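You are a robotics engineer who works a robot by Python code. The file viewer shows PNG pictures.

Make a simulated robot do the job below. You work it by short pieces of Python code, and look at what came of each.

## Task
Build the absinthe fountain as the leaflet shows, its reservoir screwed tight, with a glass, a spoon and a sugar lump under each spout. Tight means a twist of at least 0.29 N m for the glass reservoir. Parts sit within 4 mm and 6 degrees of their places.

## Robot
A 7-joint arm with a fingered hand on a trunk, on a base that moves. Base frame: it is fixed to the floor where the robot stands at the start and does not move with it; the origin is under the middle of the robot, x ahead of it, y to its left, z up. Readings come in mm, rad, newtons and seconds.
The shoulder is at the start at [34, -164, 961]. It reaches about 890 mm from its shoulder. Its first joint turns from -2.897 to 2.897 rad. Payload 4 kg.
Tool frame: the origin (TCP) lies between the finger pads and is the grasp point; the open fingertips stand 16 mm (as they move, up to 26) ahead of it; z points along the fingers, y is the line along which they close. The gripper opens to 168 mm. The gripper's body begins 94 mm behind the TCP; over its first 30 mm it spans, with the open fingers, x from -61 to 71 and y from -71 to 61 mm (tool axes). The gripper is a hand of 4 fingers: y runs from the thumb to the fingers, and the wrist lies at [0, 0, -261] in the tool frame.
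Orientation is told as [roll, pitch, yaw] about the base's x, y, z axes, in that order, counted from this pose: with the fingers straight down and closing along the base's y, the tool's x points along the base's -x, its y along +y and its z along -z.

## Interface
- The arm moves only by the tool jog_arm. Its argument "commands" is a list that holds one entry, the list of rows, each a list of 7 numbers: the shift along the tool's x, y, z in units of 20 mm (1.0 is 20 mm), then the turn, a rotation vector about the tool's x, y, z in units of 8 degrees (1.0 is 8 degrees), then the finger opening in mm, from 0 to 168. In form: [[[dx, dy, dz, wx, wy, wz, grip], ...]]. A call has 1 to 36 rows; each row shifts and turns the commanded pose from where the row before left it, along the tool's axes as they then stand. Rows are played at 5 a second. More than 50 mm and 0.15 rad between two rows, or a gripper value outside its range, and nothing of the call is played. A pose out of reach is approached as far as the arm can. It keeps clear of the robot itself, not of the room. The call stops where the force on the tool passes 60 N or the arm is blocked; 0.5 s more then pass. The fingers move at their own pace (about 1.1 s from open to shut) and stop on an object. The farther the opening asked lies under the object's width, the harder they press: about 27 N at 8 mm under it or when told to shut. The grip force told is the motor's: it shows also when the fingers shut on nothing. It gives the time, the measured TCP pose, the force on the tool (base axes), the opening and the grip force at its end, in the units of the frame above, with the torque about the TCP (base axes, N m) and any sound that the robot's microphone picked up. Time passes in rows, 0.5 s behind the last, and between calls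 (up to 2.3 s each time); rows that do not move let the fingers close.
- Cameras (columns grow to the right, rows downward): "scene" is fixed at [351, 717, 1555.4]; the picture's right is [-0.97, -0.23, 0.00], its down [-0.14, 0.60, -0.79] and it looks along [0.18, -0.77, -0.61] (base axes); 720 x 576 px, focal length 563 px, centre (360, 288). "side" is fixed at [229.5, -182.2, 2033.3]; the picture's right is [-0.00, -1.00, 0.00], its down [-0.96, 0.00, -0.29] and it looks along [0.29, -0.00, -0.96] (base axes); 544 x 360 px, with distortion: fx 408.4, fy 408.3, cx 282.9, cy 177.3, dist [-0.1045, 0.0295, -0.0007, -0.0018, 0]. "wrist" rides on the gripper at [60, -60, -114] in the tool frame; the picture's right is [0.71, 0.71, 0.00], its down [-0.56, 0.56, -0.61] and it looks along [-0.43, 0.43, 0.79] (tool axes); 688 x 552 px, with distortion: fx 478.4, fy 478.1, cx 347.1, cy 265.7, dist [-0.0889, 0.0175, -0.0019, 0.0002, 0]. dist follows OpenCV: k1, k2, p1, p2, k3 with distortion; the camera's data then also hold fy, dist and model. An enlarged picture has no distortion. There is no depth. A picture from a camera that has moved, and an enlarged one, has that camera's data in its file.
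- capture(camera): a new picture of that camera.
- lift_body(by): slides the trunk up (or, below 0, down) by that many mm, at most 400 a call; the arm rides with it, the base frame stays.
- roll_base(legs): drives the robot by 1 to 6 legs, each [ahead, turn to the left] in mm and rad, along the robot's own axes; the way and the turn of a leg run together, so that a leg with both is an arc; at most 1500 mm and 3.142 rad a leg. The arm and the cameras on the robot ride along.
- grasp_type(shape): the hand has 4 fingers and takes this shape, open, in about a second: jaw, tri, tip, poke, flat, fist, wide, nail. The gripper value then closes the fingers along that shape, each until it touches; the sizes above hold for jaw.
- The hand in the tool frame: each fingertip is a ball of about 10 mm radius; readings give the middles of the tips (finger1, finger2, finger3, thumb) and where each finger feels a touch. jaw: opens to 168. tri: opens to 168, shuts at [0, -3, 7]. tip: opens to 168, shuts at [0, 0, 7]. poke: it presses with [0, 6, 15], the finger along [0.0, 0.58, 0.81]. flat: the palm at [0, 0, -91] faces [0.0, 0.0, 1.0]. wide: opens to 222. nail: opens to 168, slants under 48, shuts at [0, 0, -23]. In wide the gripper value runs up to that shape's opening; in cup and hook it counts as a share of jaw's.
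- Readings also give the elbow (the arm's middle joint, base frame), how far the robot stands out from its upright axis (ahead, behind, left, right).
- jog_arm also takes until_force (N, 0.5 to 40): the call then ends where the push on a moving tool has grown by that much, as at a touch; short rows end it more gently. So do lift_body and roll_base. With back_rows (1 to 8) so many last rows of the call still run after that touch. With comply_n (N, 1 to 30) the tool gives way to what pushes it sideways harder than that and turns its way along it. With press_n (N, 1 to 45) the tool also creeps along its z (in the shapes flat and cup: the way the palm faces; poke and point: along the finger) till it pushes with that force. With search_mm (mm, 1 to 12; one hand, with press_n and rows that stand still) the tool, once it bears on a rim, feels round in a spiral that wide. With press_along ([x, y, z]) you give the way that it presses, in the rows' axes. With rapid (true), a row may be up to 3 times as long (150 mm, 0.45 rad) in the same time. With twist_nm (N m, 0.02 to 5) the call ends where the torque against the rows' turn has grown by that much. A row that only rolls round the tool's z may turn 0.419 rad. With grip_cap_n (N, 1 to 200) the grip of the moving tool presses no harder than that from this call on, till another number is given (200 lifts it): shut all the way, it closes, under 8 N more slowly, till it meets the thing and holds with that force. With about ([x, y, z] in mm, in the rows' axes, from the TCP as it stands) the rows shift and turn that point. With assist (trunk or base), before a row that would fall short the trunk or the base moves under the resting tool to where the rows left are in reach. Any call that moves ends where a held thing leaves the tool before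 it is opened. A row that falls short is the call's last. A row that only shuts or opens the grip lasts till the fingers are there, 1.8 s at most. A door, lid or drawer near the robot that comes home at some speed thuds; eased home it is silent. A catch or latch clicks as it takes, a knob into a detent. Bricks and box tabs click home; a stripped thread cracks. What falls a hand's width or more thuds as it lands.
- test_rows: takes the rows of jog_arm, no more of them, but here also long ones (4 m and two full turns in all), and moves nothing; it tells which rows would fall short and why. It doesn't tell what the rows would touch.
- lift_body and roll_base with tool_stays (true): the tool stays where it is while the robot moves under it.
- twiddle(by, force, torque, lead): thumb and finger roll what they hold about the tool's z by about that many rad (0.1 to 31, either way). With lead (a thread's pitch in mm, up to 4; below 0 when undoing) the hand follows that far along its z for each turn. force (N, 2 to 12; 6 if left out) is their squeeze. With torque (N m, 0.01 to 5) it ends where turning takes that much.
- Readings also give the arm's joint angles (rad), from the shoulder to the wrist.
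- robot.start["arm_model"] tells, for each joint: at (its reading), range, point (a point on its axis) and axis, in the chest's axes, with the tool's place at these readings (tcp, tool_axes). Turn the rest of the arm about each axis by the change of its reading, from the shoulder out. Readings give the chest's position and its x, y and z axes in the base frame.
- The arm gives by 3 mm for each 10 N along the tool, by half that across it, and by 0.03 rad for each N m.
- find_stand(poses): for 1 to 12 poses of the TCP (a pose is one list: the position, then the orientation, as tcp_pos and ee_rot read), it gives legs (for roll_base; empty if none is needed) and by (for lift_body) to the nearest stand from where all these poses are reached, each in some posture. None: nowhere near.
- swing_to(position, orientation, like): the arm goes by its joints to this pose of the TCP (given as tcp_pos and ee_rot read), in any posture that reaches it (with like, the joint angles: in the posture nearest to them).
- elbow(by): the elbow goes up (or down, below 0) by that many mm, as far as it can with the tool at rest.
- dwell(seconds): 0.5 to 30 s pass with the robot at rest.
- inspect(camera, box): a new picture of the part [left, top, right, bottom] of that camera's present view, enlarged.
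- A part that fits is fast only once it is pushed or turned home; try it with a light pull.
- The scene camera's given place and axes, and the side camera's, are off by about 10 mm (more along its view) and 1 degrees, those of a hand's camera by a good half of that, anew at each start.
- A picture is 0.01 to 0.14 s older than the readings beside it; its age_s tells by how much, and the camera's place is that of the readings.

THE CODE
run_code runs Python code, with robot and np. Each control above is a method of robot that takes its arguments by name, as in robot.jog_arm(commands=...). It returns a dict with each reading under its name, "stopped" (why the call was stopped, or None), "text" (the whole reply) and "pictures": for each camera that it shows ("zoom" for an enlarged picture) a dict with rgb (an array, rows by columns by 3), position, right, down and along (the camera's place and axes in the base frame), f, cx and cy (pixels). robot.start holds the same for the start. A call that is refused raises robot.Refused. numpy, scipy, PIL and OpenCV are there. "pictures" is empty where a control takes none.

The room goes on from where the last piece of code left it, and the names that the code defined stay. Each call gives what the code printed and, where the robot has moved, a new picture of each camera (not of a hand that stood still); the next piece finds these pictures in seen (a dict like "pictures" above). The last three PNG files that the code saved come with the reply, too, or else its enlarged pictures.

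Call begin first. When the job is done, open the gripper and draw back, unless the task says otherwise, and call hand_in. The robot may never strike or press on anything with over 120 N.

Request:
begin()

```text
The code runs in /workdir/runs/start0.
time_s: 0.0
tcp_pos: [195.2, -334.6, 1157.3]
ee_rot: [0.0, 0.0, -0.002]
force: [0.3, 0.1, 0.2]
moment: [0.01, -0.02, -0.02]
grip_width: 167.8
grip_force: 0.1
shape: jaw
fingertips: [[92.5, 0.1, 7.5], [-0.1, 93.0, 6.9], [-93.5, 0.6, 7.5], [0.1, -93.4, 7.4]]
joint angles: [1.724, -0.911, -0.255, 1.543, -0.003, 1.854, -2.382]
elbow: [15.5, -139.0, 1301.8]
trunk travel left (down, up): [-525.0, 65.0]
robot x, y, heading: [-1.1, 0.1, 0.003]
stands out: [300.0, 255.0, 267.0, 439.0]
chest position: [-0.1, 1.1, 1041.2]
chest axes: [[1.0, 0.0, 0.0], [0.0, 1.0, 0.0001], [0.0, -0.0001, 1.0]]
at 0 s; pictures: scene, wrist, side
```

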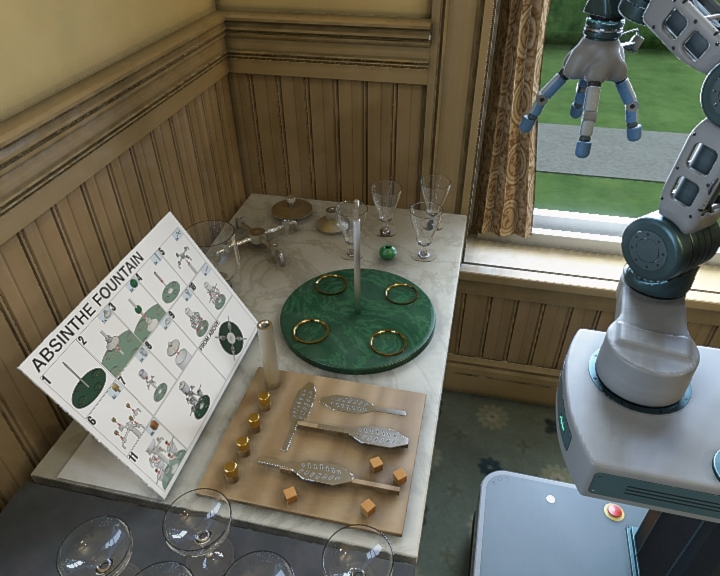

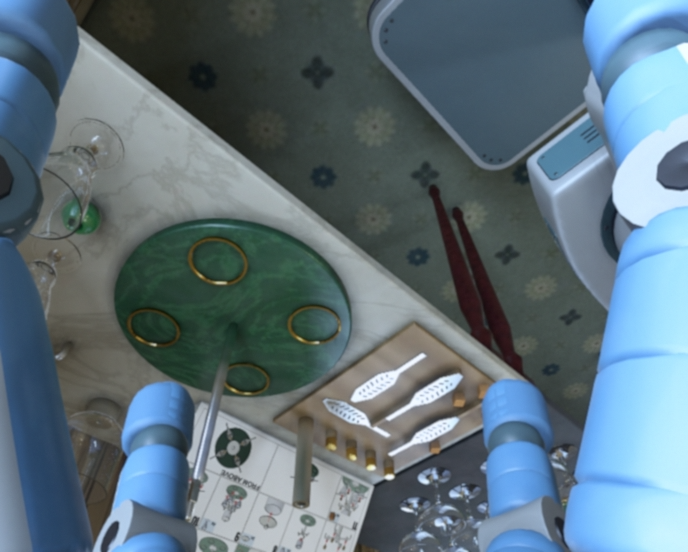

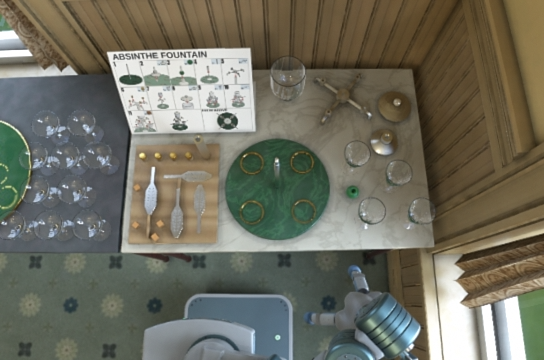

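```python
from PIL import Image
import numpy as np, cv2
def save(p,name):
    Image.fromarray(np.asarray(p['rgb']).astype(np.uint8)).save(name)
r=robot.inspect(camera='side',box=[100,40,265,140])
print({k:v for k,v in r['pictures']['zoom'].items() if k!='rgb'}, r['pictures']['zoom']['rgb'].shape)
save(r['pictures']['zoom'],'a.png')
r=robot.inspect(camera='scene',box=[10,205,270,505])
save(r['pictures']['zoom'],'b.png')
print(robot.start.keys())
print(robot.start['arm_model'])
```

```text
{'position': array([ 229.5, -182.2, 2033.3]), 'right': array([-0.0026, -1.    ,  0.    ]), 'down': array([-0.9576,  0.0025, -0.2881]), 'along': array([ 2.881e-01, -8.000e-04, -9.576e-01]), 'f': 1304.5, 'cx': 601.0, 'cy': 464.5, 'age_s': 0.028} (358, 544, 3)
dict_keys(['stopped', 'text', 'time_s', 'tcp_pos', 'ee_rot', 'force', 'moment', 'grip_width', 'grip_force', 'shape', 'fingertips', 'joint angles', 'elbow', 'trunk travel left (down, up)', 'robot x, y, heading', 'stands out', 'chest position', 'chest axes', 'pictures', 'arm_model'])
{'at': [1.72508, -0.91019, -0.25482, 1.54287, -0.00367, 1.85337, -2.38185], 'range': [[-2.86234, 2.86234], [-2.35619, 2.35619], [-1.46608, 2.05949], [0.03491, 2.56563], [-1.46608, 1.46608], [-2.00713, 2.00713], [-3.00197, 3.00197]], 'point': [[60.0, 0.1, -159.7], [34.5, -164.0, -79.7], [34.5, -164.0, 0.1], [13.1, -141.2, 262.9], [145.5, -281.7, 356.5], [195.1, -333.8, 377.4], [195.0, -333.9, 307.4]], 'axis': [[0.0, -0.0001, -1.0], [0.0, -0.0001, -1.0], [0.7276, 0.686, -0.0001], [0.7276, 0.686, -0.0001], [0.1913, -0.203, -0.9603], [0.7252, 0.6886, -0.0011], [-0.0007, -0.0009, -1.0]], 'slides': [False, False, False, False, False, False, False], 'tcp': [194.9, -334.0, 116.6], 'tool_axes': [[-1.0, 0.0002, 0.0007], [0.0002, 1.0, -0.0009], [-0.0007, -0.0009, -1.0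]]}
at 0 s; pictures: a.png, b.png
```

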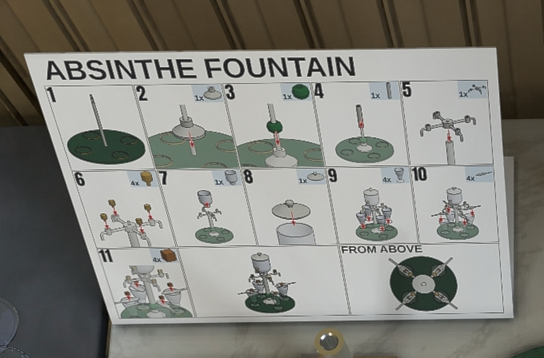

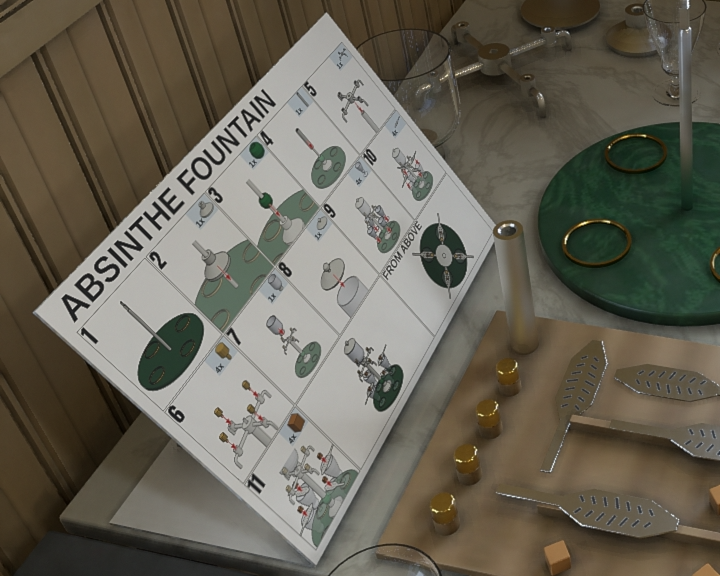

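```python
def zoom(cam,box,name=None,scale=1):
    r=robot.inspect(camera=cam,box=[int(b) for b in box])
    p=r['pictures']['zoom']
    if name:
        im=Image.fromarray(np.asarray(p['rgb']).astype(np.uint8))
        if scale!=1: im=im.resize((int(im.width*scale),int(im.height*scale)),Image.LANCZOS)
        im.save(name)
    return p
zoom('side',[108,58,198,118],'a.png',2)
zoom('side',[172,58,262,118],'b.png',2)
zoom('side',[120,88,250,140],'c.png',2)
```

```text
at 0 s; pictures: a.png, b.png, c.png
```

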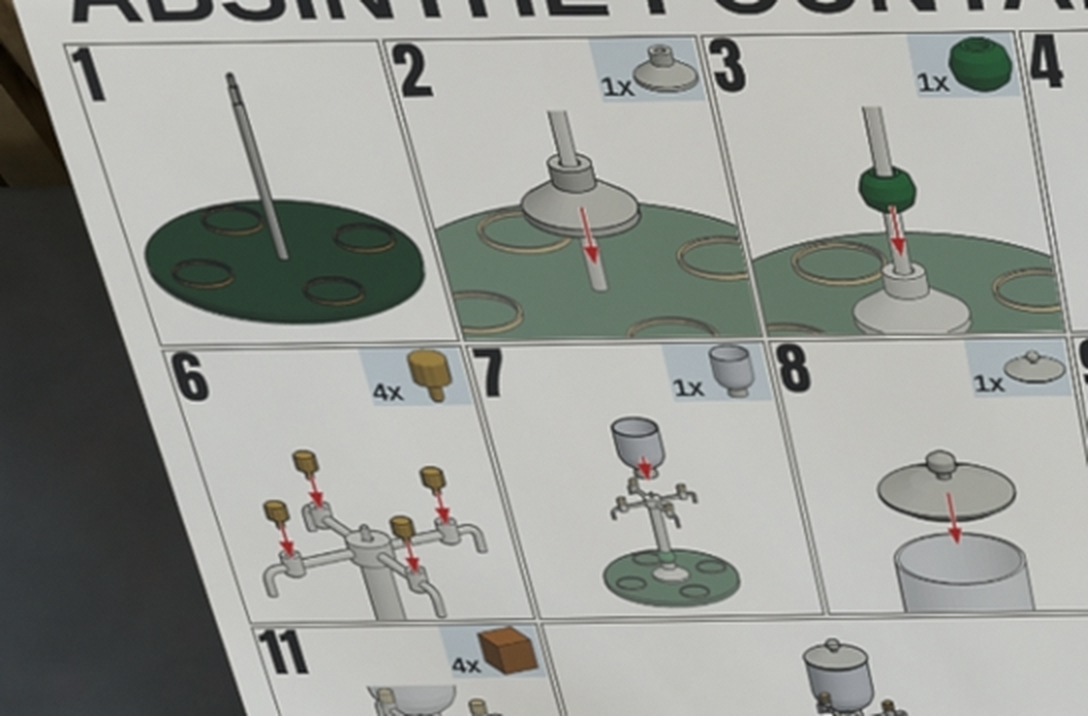

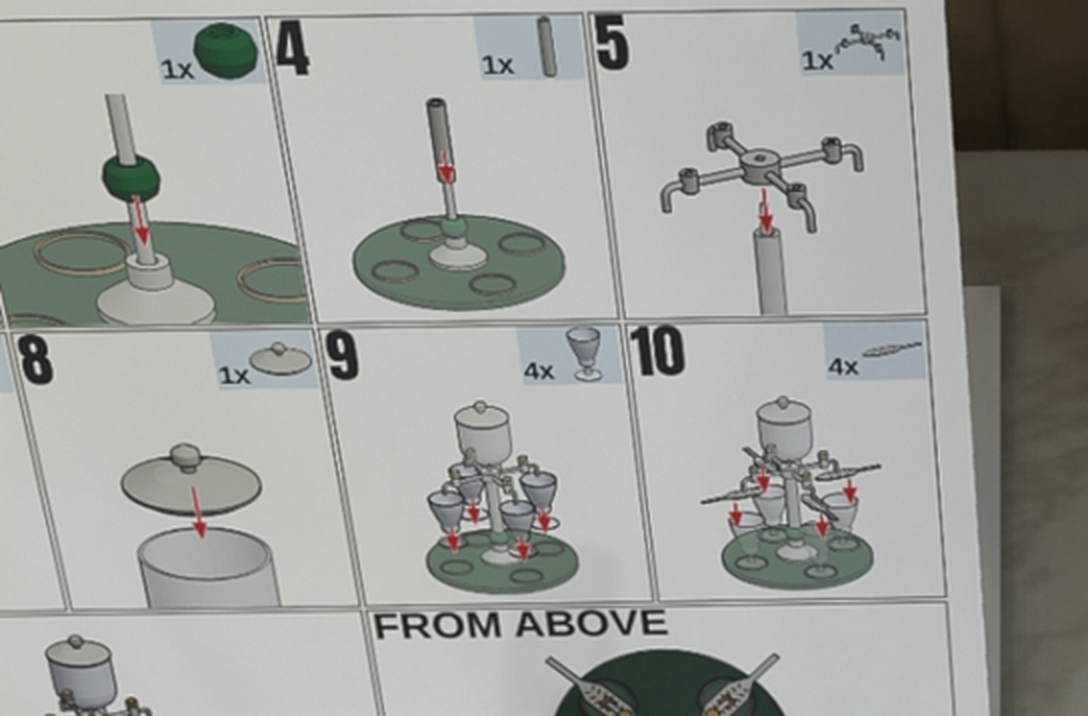

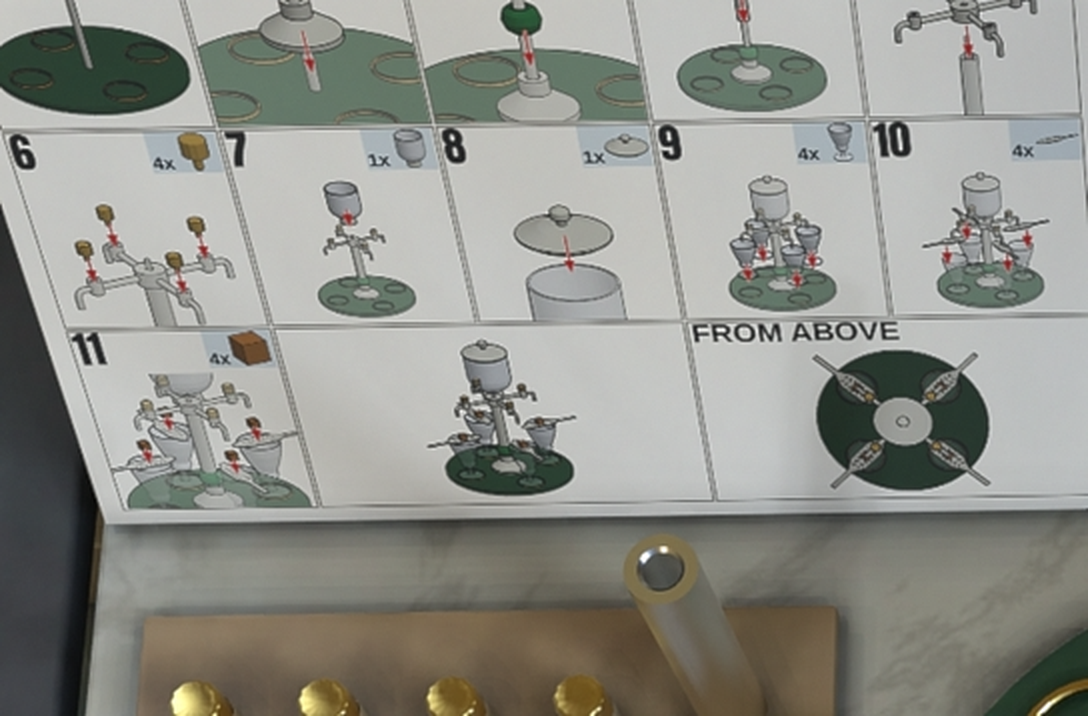

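```python
zoom('side',[120,100,200,140],'a.png',2)
zoom('side',[190,100,260,140],'b.png',2)
zoom('side',[120,130,270,255],'c.png',2)
```

```text
at 0 s; pictures: a.png, b.png, c.png
```

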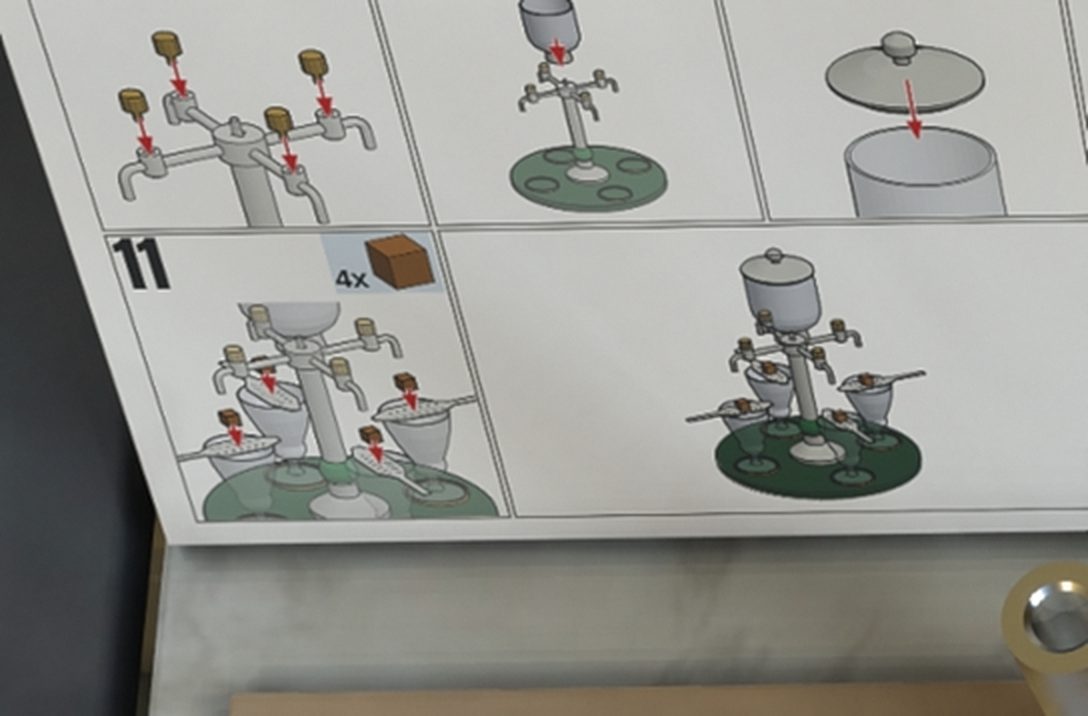

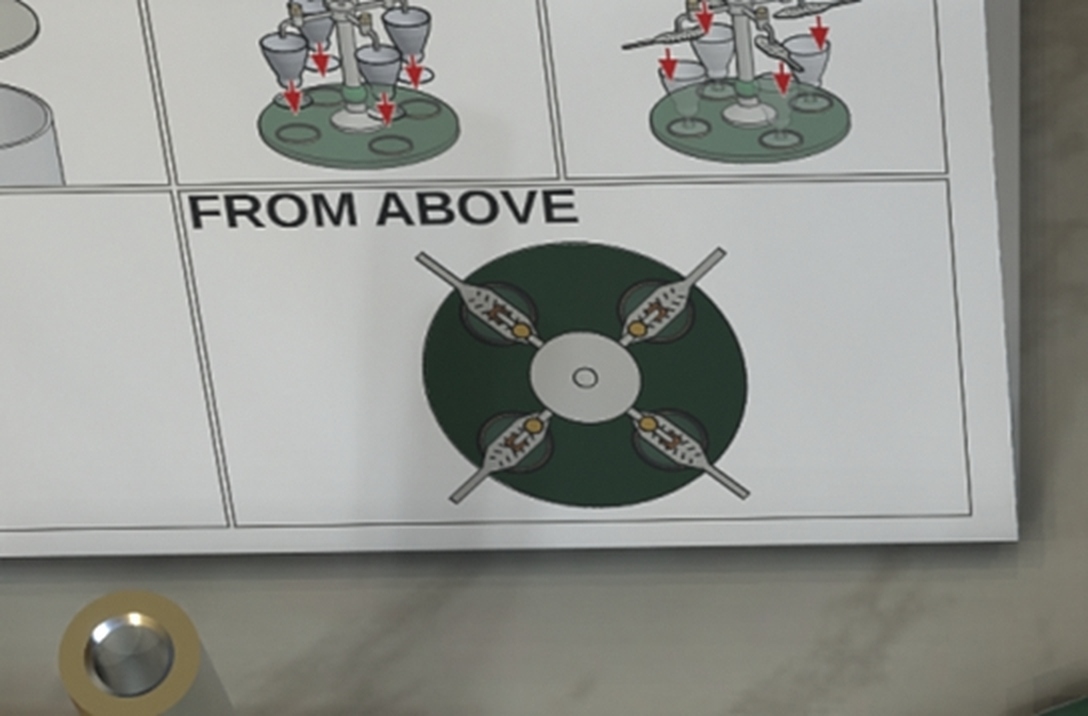

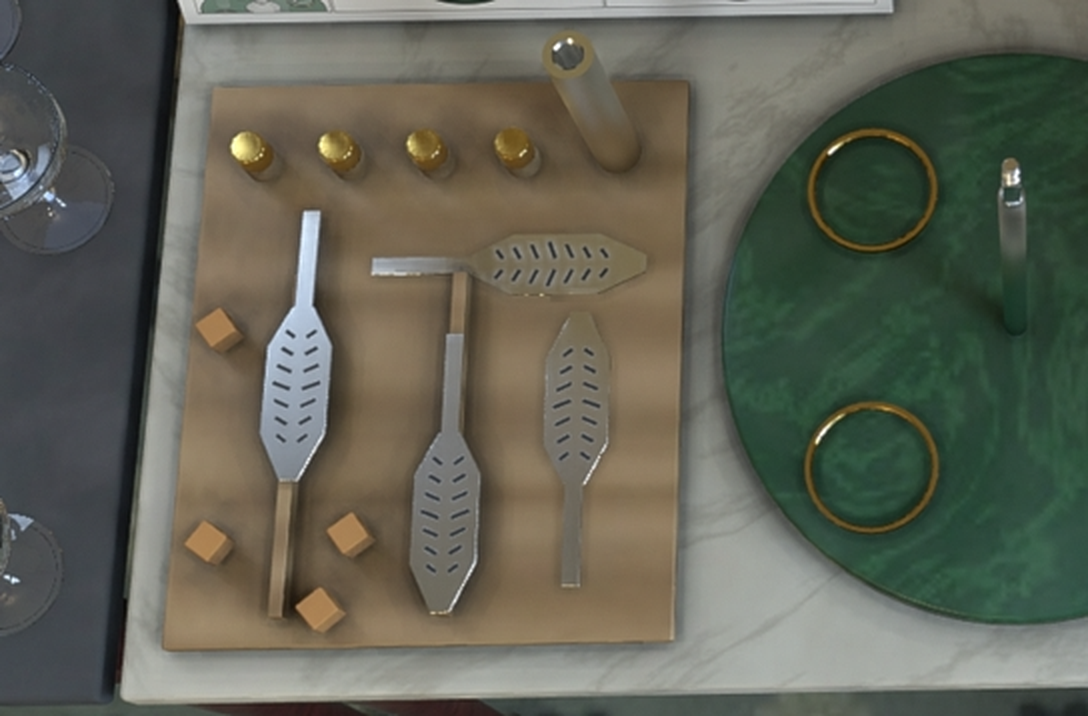

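```python
zoom('side',[260,45,430,160],'a.png',2)
zoom('side',[320,125,450,240],'b.png',2)
zoom('scene',[180,165,470,330],'c.png',1.6)
```

```text
at 0 s; pictures: a.png, b.png, c.png
```

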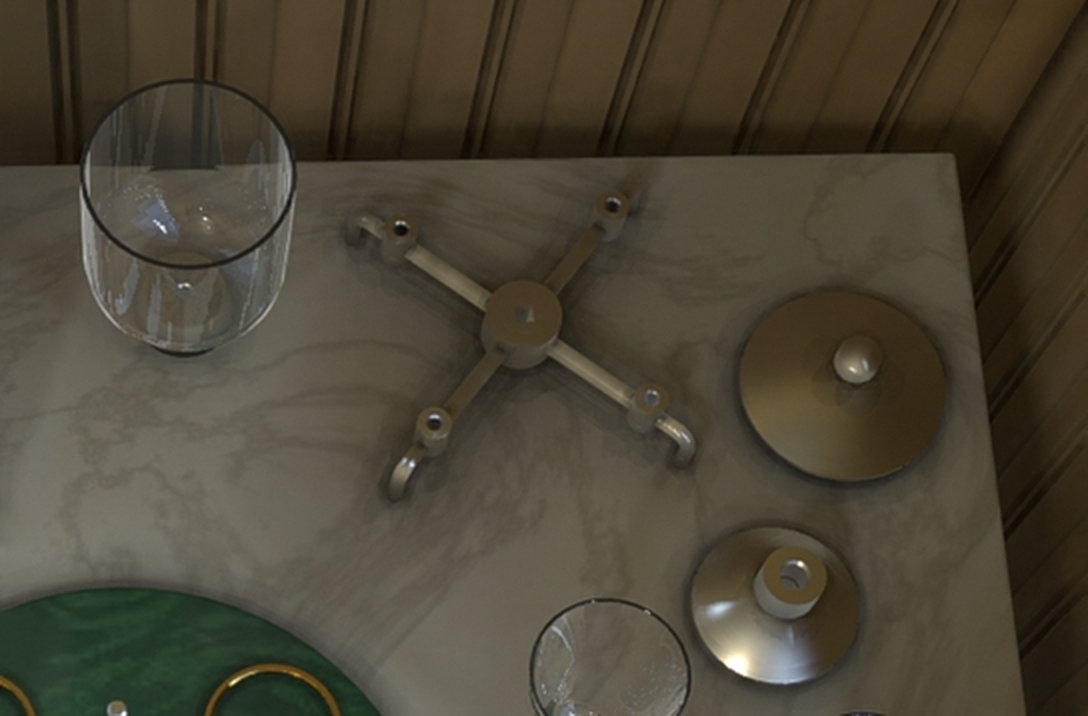

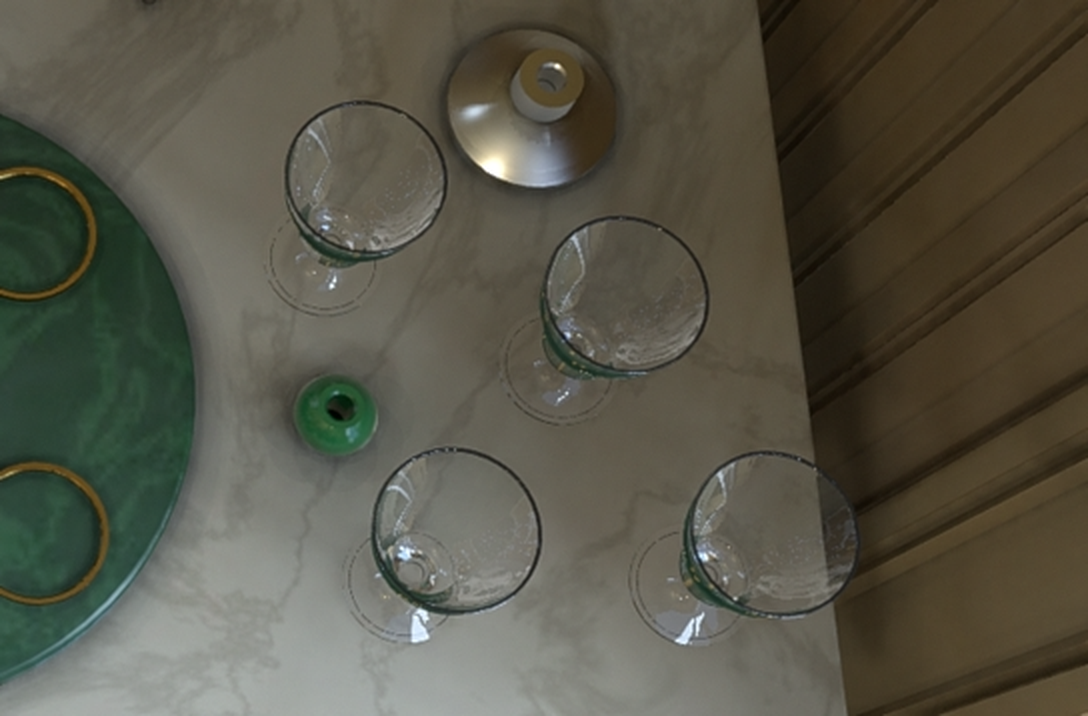

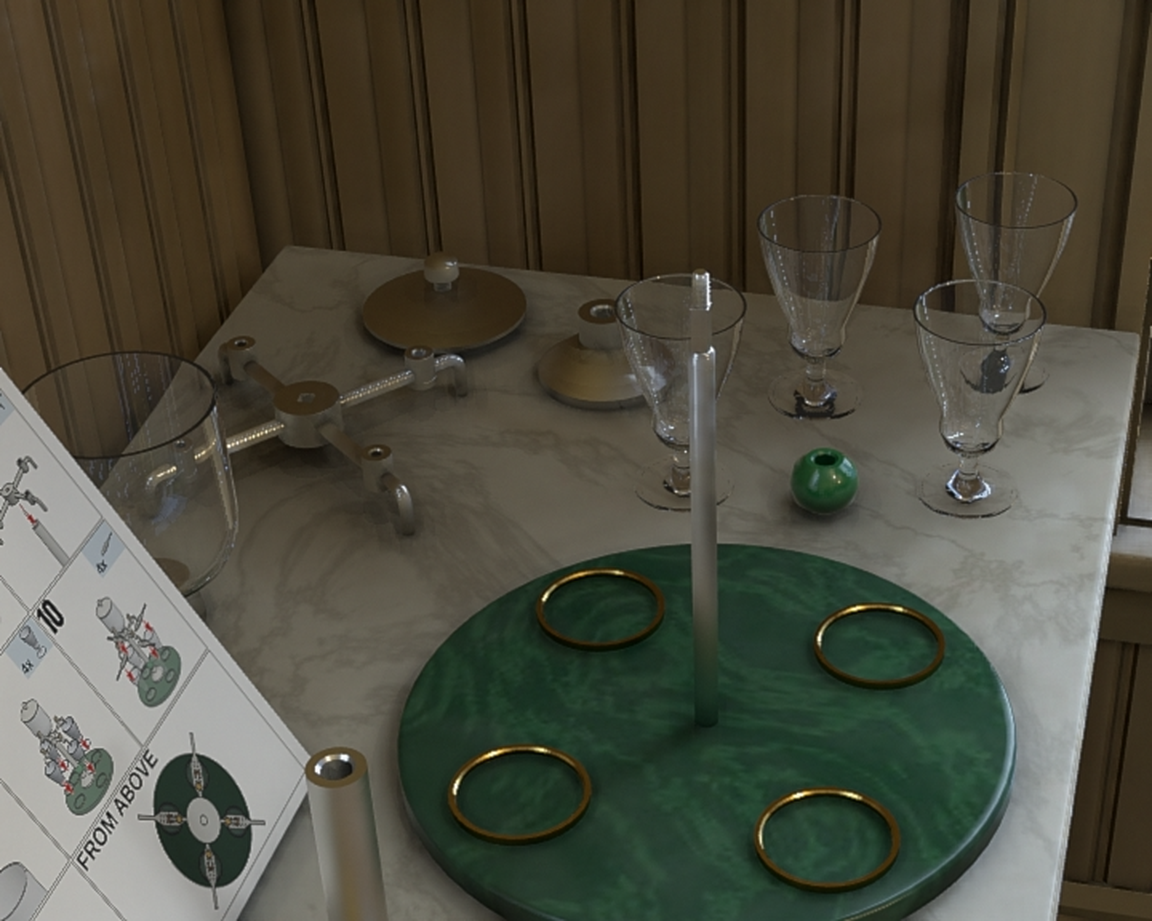

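```python
zoom('scene',[200,350,440,540],'a.png',1.6)
zoom('scene',[215,380,335,490],'b.png',1.6)
zoom('scene',[320,185,420,265],'c.png',1.6)
for k,p in robot.start['pictures'].items(): print(k,{a:b for a,b in p.items() if a!='rgb'})
```

```text
scene {'position': array([ 351. ,  717. , 1555.4]), 'right': array([-0.9733, -0.2294,  0.    ]), 'down': array([-0.1403,  0.5951, -0.7913]), 'along': array([ 0.1815, -0.7702, -0.6114]), 'f': 562.7, 'cx': 360.0, 'cy': 288.0, 'age_s': 0.048}
wrist {'position': array([ 133. , -395.9, 1270.9]), 'right': array([-0.7072,  0.7071, -0.0012]), 'down': array([0.5575, 0.5585, 0.6142]), 'along': array([ 0.435 ,  0.4336, -0.7892]), 'f': 478.4, 'cx': 347.1, 'cy': 265.7, 'fy': 478.1, 'dist': array([-0.0889,  0.0175, -0.0019,  0.0002,  0.    ]), 'model': 'radial', 'age_s': 0.051}
side {'position': array([ 229.5, -182.2, 2033.3]), 'right': array([-0.0026, -1.    ,  0.    ]), 'down': array([-0.9576,  0.0025, -0.2881]), 'along': array([ 2.881e-01, -8.000e-04, -9.576e-01]), 'f': 408.4, 'cx': 282.9, 'cy': 177.3, 'fy': 408.3, 'dist': array([-0.1045,  0.0295, -0.0007, -0.0018,  0.    ]), 'model': 'radial', 'age_s': 0.028}
at 0 s; pictures: a.png, b.png, c.png
```

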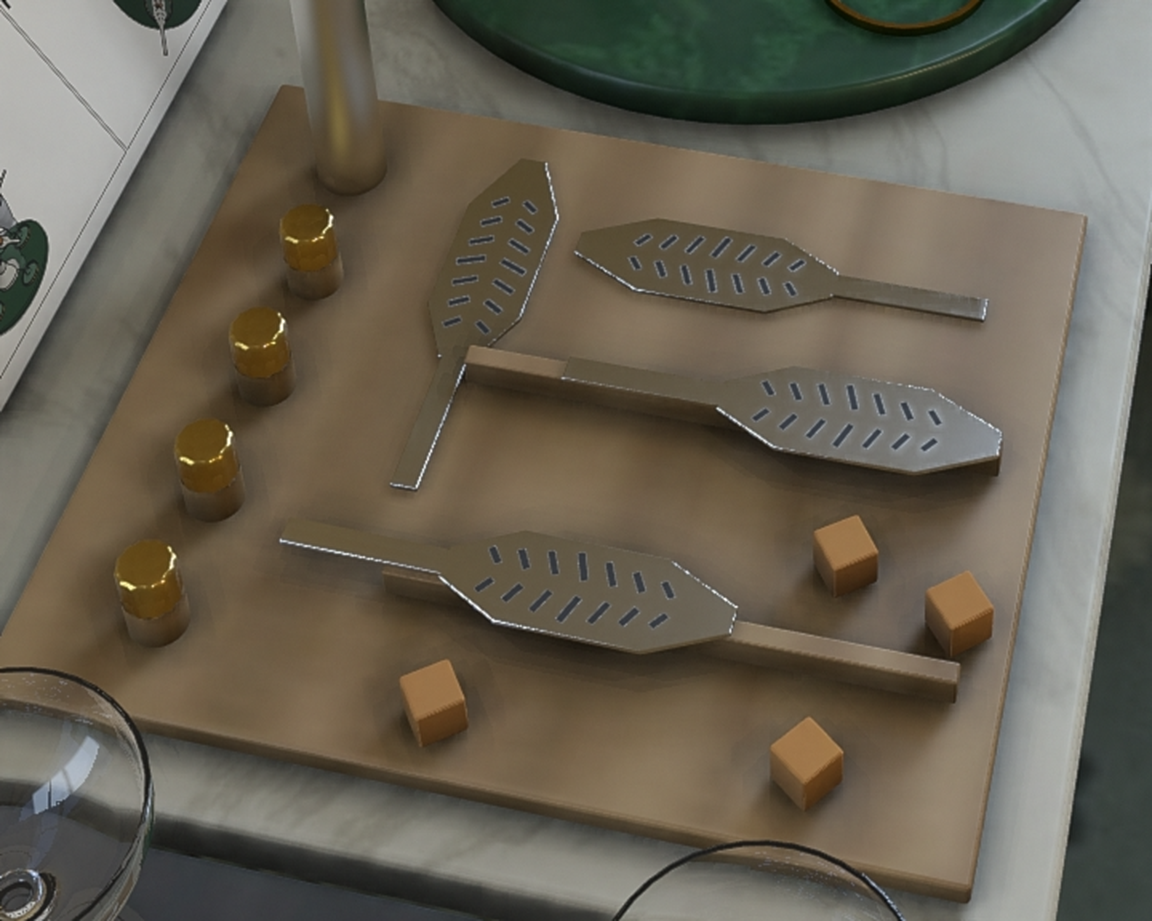

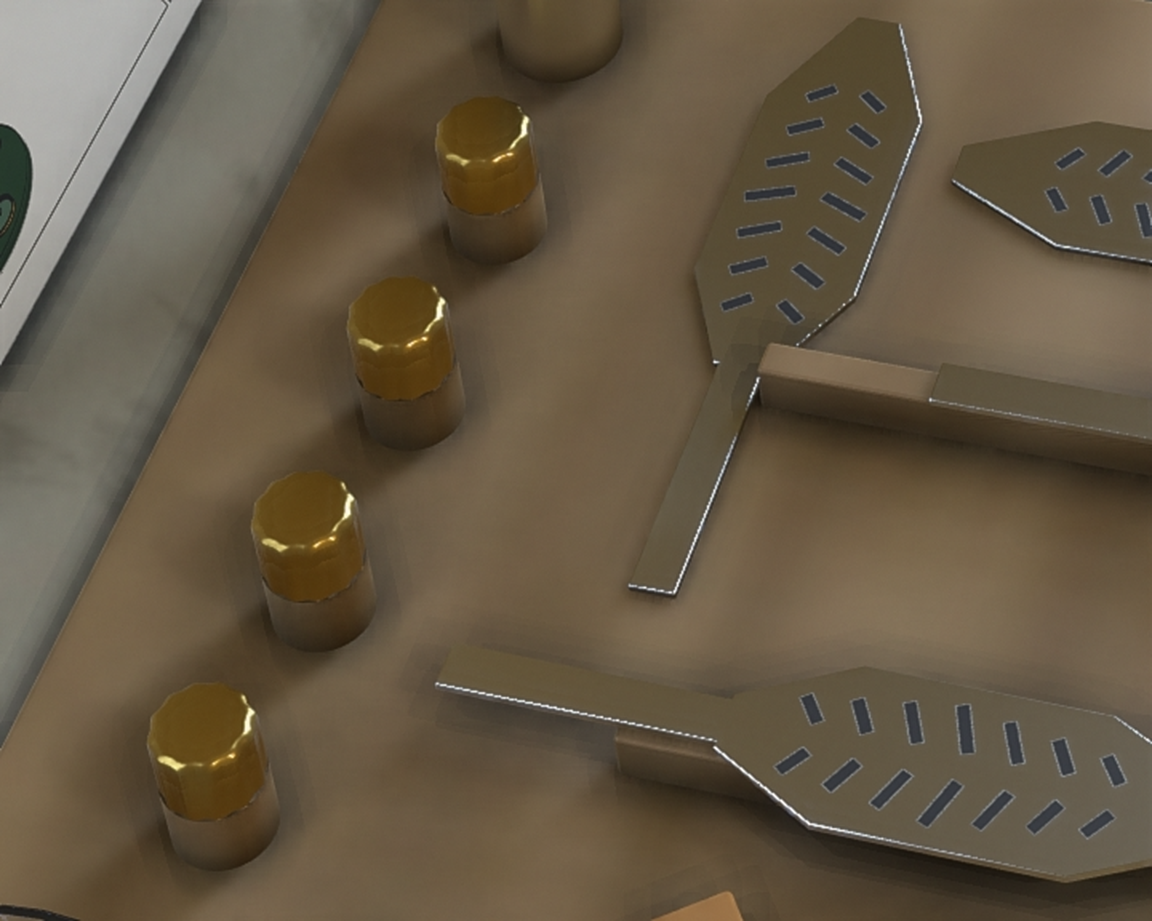

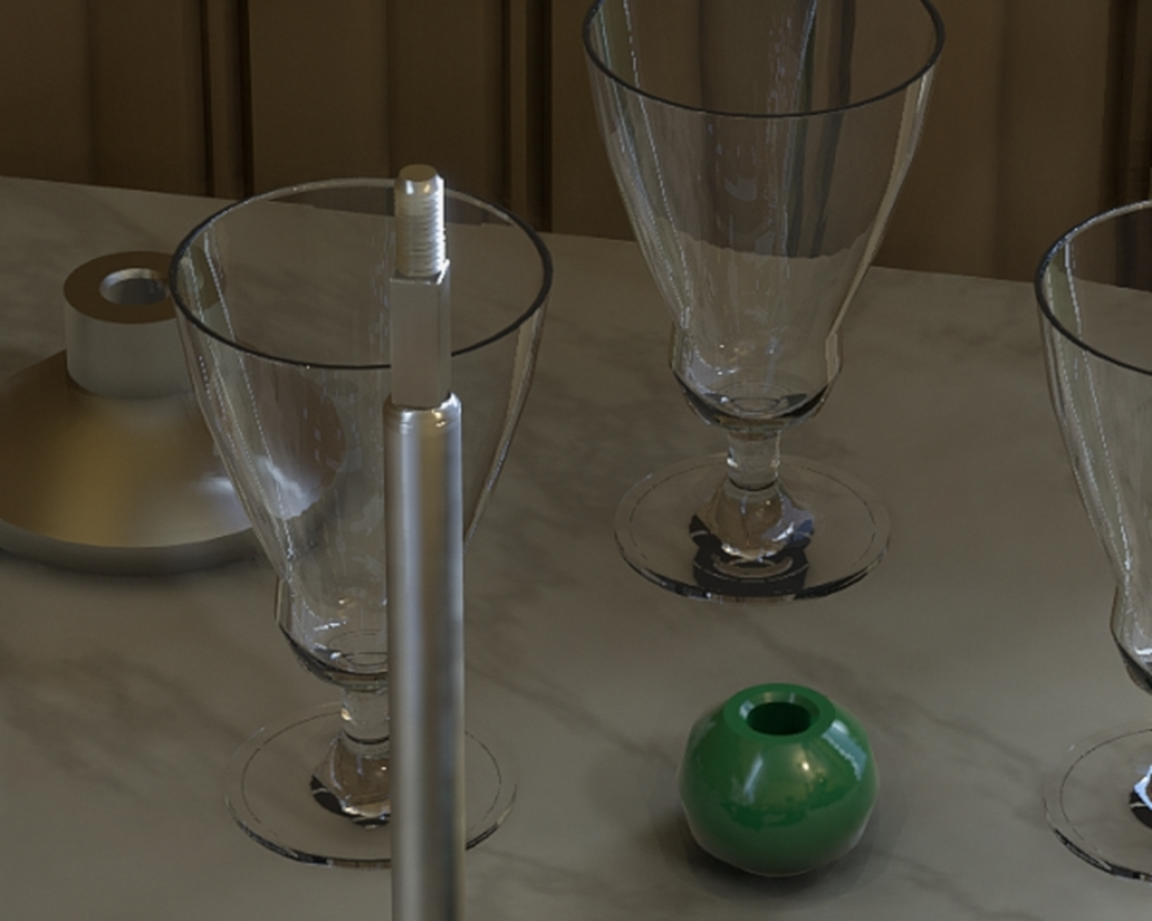

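```python
import time, os, pickle
print(os.getcwd())
from scipy.spatial.transform import Rotation as Rot
from scipy.optimize import least_squares
np.set_printoptions(precision=2,suppress=True,linewidth=160)
R0=np.diag([-1.,1,-1])
def rpy2R(e): return Rot.from_euler('xyz',e).as_matrix()@R0
def R2rpy(R): return Rot.from_matrix(R@R0.T).as_euler('xyz')
def camR(p): return np.stack([p['right'],p['down'],p['along']],1).astype(float)
def camK(p):
    return np.array([[p['f'],0,p['cx']],[0,p.get('fy',p['f']),p['cy']],[0,0,1.]]), np.array(p.get('dist',np.zeros(5)),float)
def ray0(p,uv):
    K,d=camK(p)
    n=cv2.undistortPoints(np.array([[uv]],float),K,d)[0,0]
    v=camR(p)@np.array([n[0],n[1],1.]); return np.array(p['position'],float), v/np.linalg.norm(v)
def tri(rays):
    A=np.zeros((3,3));b=np.zeros(3)
    for o,d in rays:
        M=np.eye(3)-np.outer(d,d);A+=M;b+=M@o
    X=np.linalg.solve(A,b)
    return X,[np.linalg.norm(np.cross(X-o,d)) for o,d in rays]
S=robot.start['pictures']
def t2(a,b): return tri([ray0(S['scene'],a),ray0(S['side'],b)])
print('rod top',t2((356.5,199.5),(276.5,157)))
print('rod base',t2((358,311),(277,180)))
print('bead',t2((387.5,246),(353,191)))
print('bell top',t2((331,207),(385.5,135)))
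print('lid knob',t2((290.5,197),(396.5,102)))
print('tube top',t2((264.5,324),(198.5,139.5)))
print('hub',t2((257,229),(343,94.5)))
print('key1',t2((231,467),(142,156)))
print('key4',t2((264,397),(188,156)))
print('table corner',t2((253,193.5),(412.5,68.5)))
print('glass',t2((426,210),(372.5,210)))
print('res',t2((210,235),(288,72)))
print(robot.start['text'])
```

```text
/workdir/runs/start0
rod top (array([ 571.03, -167.19, 1057.81]), [np.float64(5.368446176321496), np.float64(5.368446176321437)])
rod base (array([ 577.04, -164.49,  798.06]), [np.float64(14.633100766795302), np.float64(14.63310076679557)])
bead (array([ 549.61, -401.24,  808.31]), [np.float64(3.1829316661597273), np.float64(3.1829316661598948)])
bell top (array([ 723.59, -511.16,  833.69]), [np.float64(6.481626381825711), np.float64(6.481626381825858)])
lid knob (array([ 850.47, -562.32,  819.19]), [np.float64(4.586182065159627), np.float64(4.586182065159599)])
tube top (array([673.32,  61.82, 930.72]), [np.float64(3.275609165935371), np.float64(3.2756091659353426)])
hub (array([ 876.4 , -384.12,  821.05]), [np.float64(4.2651918946131815), np.float64(4.265191894613289)])
key1 (array([662.73, 265.3 , 818.52]), [np.float64(4.05825608376703), np.float64(4.058256083767258)])
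key4 (array([665.2 , 118.44, 812.93]), [np.float64(2.897889256116328), np.float64(2.8978892561164544)])
table corner (array([1004.89, -649.19,  768.57]), [np.float64(9.793948065408124), np.float64(9.793948065408124)])
glass (array([ 468.94, -438.51,  897.24]), [np.float64(4.034758260421269), np.float64(4.034758260421228)])
res (array([ 902.17, -201.03,  913.97]), [np.float64(6.671438332164336), np.float64(6.671438332164621)])
time_s: 0.0
tcp_pos: [195.2, -334.6, 1157.3]
ee_rot: [0.0, 0.0, -0.002]
force: [0.3, 0.1, 0.2]
moment: [0.01, -0.02, -0.02]
grip_width: 167.8
grip_force: 0.1
shape: jaw
fingertips: [[92.5, 0.1, 7.5], [-0.1, 93.0, 6.9], [-93.5, 0.6, 7.5], [0.1, -93.4, 7.4]]
joint angles: [1.724, -0.911, -0.255, 1.543, -0.003, 1.854, -2.382]
elbow: [15.5, -139.0, 1301.8]
trunk travel left (down, up): [-525.0, 65.0]
robot x, y, heading: [-1.1, 0.1, 0.003]
stands out: [300.0, 255.0, 267.0, 439.0]
chest position: [-0.1, 1.1, 1041.2]
chest axes: [[1.0, 0.0, 0.0], [0.0, 1.0, 0.0001], [0.0, -0.0001, 1.0]]
at 0 s; pictures: none, as the robot has not moved
```

```python
ST={'last':robot.start,'grip':168.}
LOG=[]
def upd(r):
    if 'tcp_pos' in r: ST['last']=r
    return r
def pose(r=None):
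    r=r or ST['last']; return np.array(r['tcp_pos'],float), rpy2R(r['ee_rot'])
def brief(r=None):
    r=r or ST['last']
    print('t',r['time_s'],'p',np.array(r['tcp_pos']),'rpy(deg)',np.degrees(r['ee_rot']),'F',r['force'],'M',r['moment'],'w',r['grip_width'],'gf',r['grip_force'],'stop:',r['stopped'])
def mkrows(p0,Ra,p1,Rb,grip,step=40,astep=0.13,n=None):
    rv=Rot.from_matrix(Ra.T@Rb).as_rotvec()
    if n is None: n=max(1,int(np.ceil(max(np.linalg.norm(p1-p0)/step,np.linalg.norm(rv)/astep))))
    rows=[];R=Ra
    dR=Rot.from_rotvec(rv/n).as_matrix()
    for i in range(n):
        d=R.T@((p1-p0)/n)
        rows.append(list(d/20)+list(np.degrees(rv/n)/8)+[float(grip)])
        R=R@dR
    return rows
def jog(rows,**kw):
    rows=[[float(x) for x in r] for r in rows]
    r=upd(robot.jog_arm(commands=[rows],**kw)); ST['grip']=rows[-1][6]
    return r
def goto(p,R=None,grip=None,step=40,astep=0.13,quiet=False,**kw):
    p0,Ra=pose()
    if R is None: R=Ra
    if grip is None: grip=ST['grip']
    rows=mkrows(p0,Ra,np.array(p,float),R,grip,step,astep)
    while rows:
        r=jog(rows[:36],**kw); rows=rows[36:]
        if r['stopped']: break
    if not quiet or r['stopped']: brief(r)
    return r
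def test(p,R,p0=None,Ra=None):
    if p0 is None: p0,Ra=pose()
    rows=mkrows(p0,Ra,np.array(p,float),R,ST['grip'],step=100,astep=0.3)
    r=robot.test_rows(commands=[[[float(x) for x in a] for a in rows]])
    return r['text']
print(test([400,-300,1170],rpy2R([0,0,0])))
r=goto([380,-300,1170],rpy2R([0,0,0]))
print(r['text'])
```

```text
every row is in reach
fingertips at the last pose, as now bent (base frame): [[307.0, -299.0, 1163.0], [399.0, -206.0, 1163.0], [493.0, -299.0, 1163.0], [400.0, -392.0, 1163.0]]
t 1.6 p [ 378.9 -297.2 1170.6] rpy(deg) [ 0.    0.11 -0.23] F [0.0, 0.4, 0.8] M [0.01, -0.03, 0.0] w 167.8 gf 0.1 stop: None
time_s: 1.6
tcp_pos: [378.9, -297.2, 1170.6]
ee_rot: [0.0, 0.002, -0.004]
force: [0.0, 0.4, 0.8]
moment: [0.01, -0.03, 0.0]
grip_width: 167.8
grip_force: 0.1
shape: jaw
fingertips: [[92.5, 0.1, 7.5], [-0.1, 93.0, 6.9], [-93.5, 0.6, 7.5], [0.1, -93.4, 7.4]]
joint angles: [1.286, -0.815, 0.051, 1.175, -0.005, 1.918, -2.035]
elbow: [150.2, -181.3, 1303.9]
joints allow a turn about the tool's z of: [5.411, -1.047]
trunk travel left (down, up): [-525.0, 65.0]
robot x, y, heading: [-1.1, 0.1, 0.003]
stands out: [484.0, 255.0, 267.0, 403.0]
chest position: [-0.6, 1.1, 1041.2]
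chest axes: [[1.0, 0.0, 0.0005], [0.0, 1.0, 0.0001], [-0.0005, -0.0001, 1.0]]
at 2 s; pictures: scene, wrist, side
```

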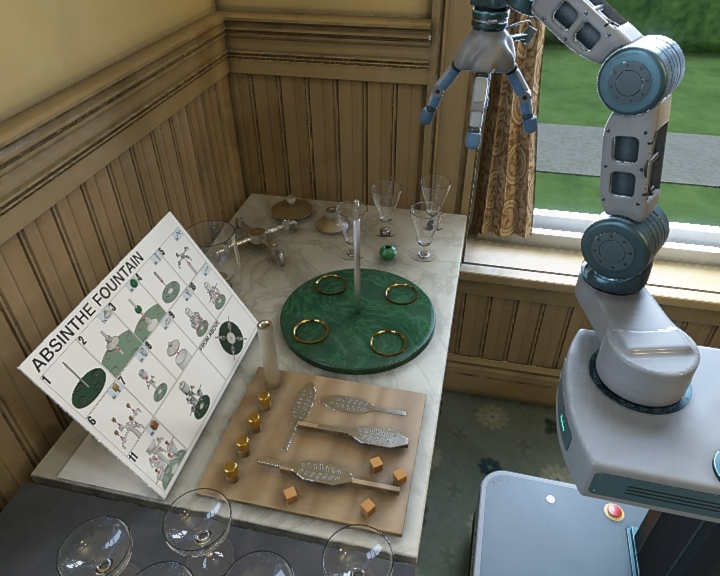

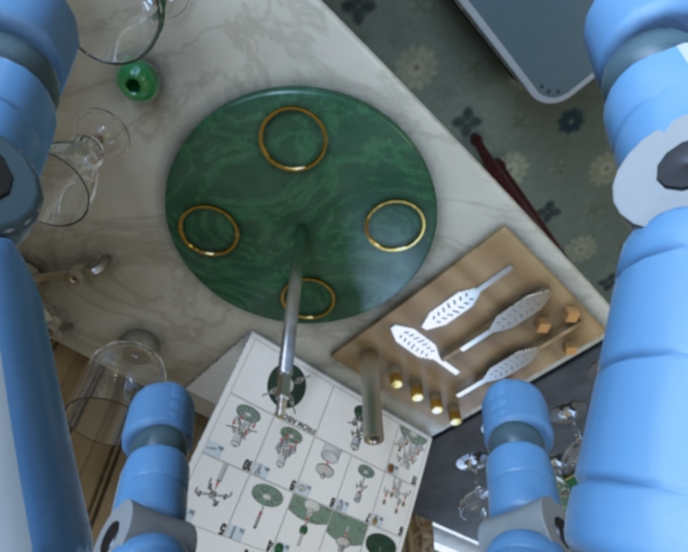

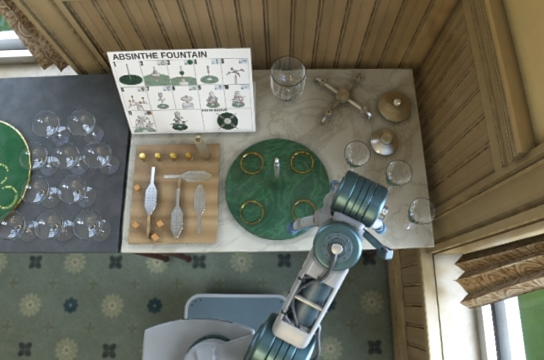

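```python
AM=robot.start['arm_model']
Q0=np.array(AM['at']);PT=np.array(AM['point']);AX=np.array(AM['axis']);AX/=np.linalg.norm(AX,axis=1)[:,None]
TCP0=np.array(AM['tcp']);TA0=np.array(AM['tool_axes']).T
TA0=Rot.from_matrix(TA0).as_matrix()
QR=np.array(AM['range'])
def fk(q,chest=np.zeros(3),C=np.eye(3),allp=False):
    R=np.eye(3);t=np.zeros(3);pts=[];axs=[]
    for i in range(7):
        pts.append(R@PT[i]+t);axs.append(R@AX[i])
        Ri=Rot.from_rotvec(AX[i]*(q[i]-Q0[i])).as_matrix()
        t=R@(PT[i]-Ri@PT[i])+t;R=R@Ri
    p=C@(R@TCP0+t)+chest;Rt=C@R@TA0
    if allp: return p,Rt,np.array(pts)@C.T+chest,np.array(axs)@C.T
    return p,Rt
def fkr(r=None,allp=False):
    r=r or ST['last']
    return fk(np.array(r['joint angles']),np.array(r['chest position']),np.array(r['chest axes']).T,allp)
p,R=fkr();print(p,R2rpy(R)*1000,pose()[0])
t0=time.time();z=zoom('wrist',[172,138,516,414],'a.png');print(time.time()-t0,{a:b for a,b in z.items() if a!='rgb'},z['rgb'].shape)
r=robot.capture(camera='wrist');print(r.keys(), r['text'])
print(os.cpu_count(),cv2.__version__)
```

```text
[ 378.76 -297.03 1171.38] [-0.43  2.49 -1.98] [ 378.9 -297.2 1170.6]
1.9991819858551025 {'position': array([ 316.7, -357.8, 1285.3]), 'right': array([-0.71,  0.71,  0.  ]), 'down': array([0.56, 0.56, 0.61]), 'along': array([ 0.43,  0.44, -0.79]), 'f': 930.3, 'cx': 350.3, 'cy': 252.3, 'age_s': 0.033} (548, 688, 3)
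dict_keys(['stopped', 'text', 'taken', 'pictures']) taken
2 4.12.0
at 2 s; pictures: a.png
```

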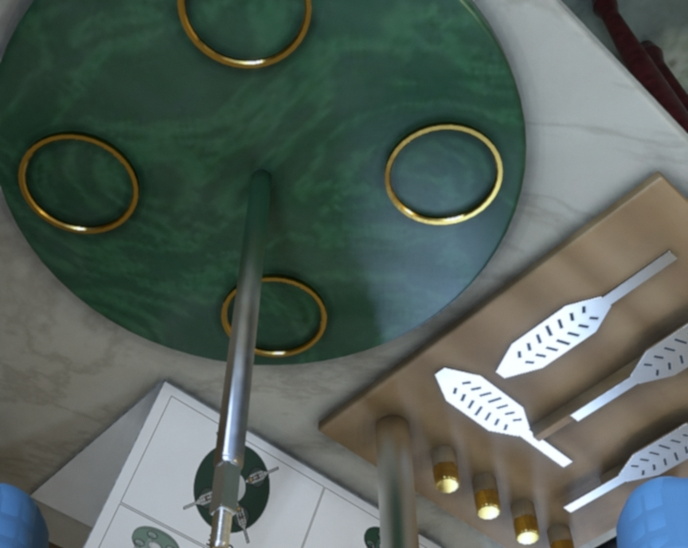

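```python
CAMP=np.array([60,-60,-114.])
p,R=pose(robot.start); CR=R.T@camR(S['wrist']); CR=Rot.from_matrix(CR).as_matrix(); print(CR.round(4), R.T@(S['wrist']['position']-p))
VIEWS=[]
def grab(boxes=([130,20,560,365],),tag=''):
    r=ST['last']
    for b in boxes:
        z=zoom('wrist',b)
        VIEWS.append(dict(pic=z,r={k:v for k,v in r.items() if k!='pictures'},tag=tag))
def viewpose(T,R,d):
    a=R@CR[:,2]
    return np.array(T)-a*d-R@CAMP
def Rz(a): return Rot.from_euler('z',a,degrees=True).as_matrix()
def Ry(a): return Rot.from_euler('y',a,degrees=True).as_matrix()
def Rx(a): return Rot.from_euler('x',a,degrees=True).as_matrix()
grab()
for yaw,T in [(-45,(640,-60,790)),(-90,(640,-60,790)),(-135,(600,-80,790)),(-180,(540,-60,790))]:
    R=Rz(yaw)@R0; p=viewpose(T,R,600); print(yaw,p,test(p,R).split('\n')[0])
```

```text
[[ 0.71 -0.56 -0.43]
 [ 0.71  0.56  0.43]
 [ 0.   -0.61  0.79]] [  62.08  -61.42 -113.6 ]
-45 [ 356.34  -60.17 1149.49] every row is in reach
-90 [ 439.3   140.46 1149.49] every row is in reach
-135 [ 599.83  203.66 1149.49] would fall short: row 8 (row 8: joint 6 at its end (1 is at the shoulder); short by 13.0 mm and 0.052 rad; the last pose is in reach with the trunk moved by 50.0 mm; with assist the robot looks for a place from which the rows are in reach)
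-180 [ 740.46  140.7  1149.49] would fall short: row 8, 9, 10, 11 (row 8: joint 6 at its end (1 is at the shoulder); short by 39.0 mm and 0.209 rad; no clear posture reaches the last pose from here; it does with the base 200.0 mm ahead and 0.0 to the left; it does with the tool turned by [0.0, -0.524, 0.0] rad about the base axes; with assist the robot looks for a place from which the rows are in reach)
at 2 s; pictures: scene, wrist, side, 021_zoom.png
```

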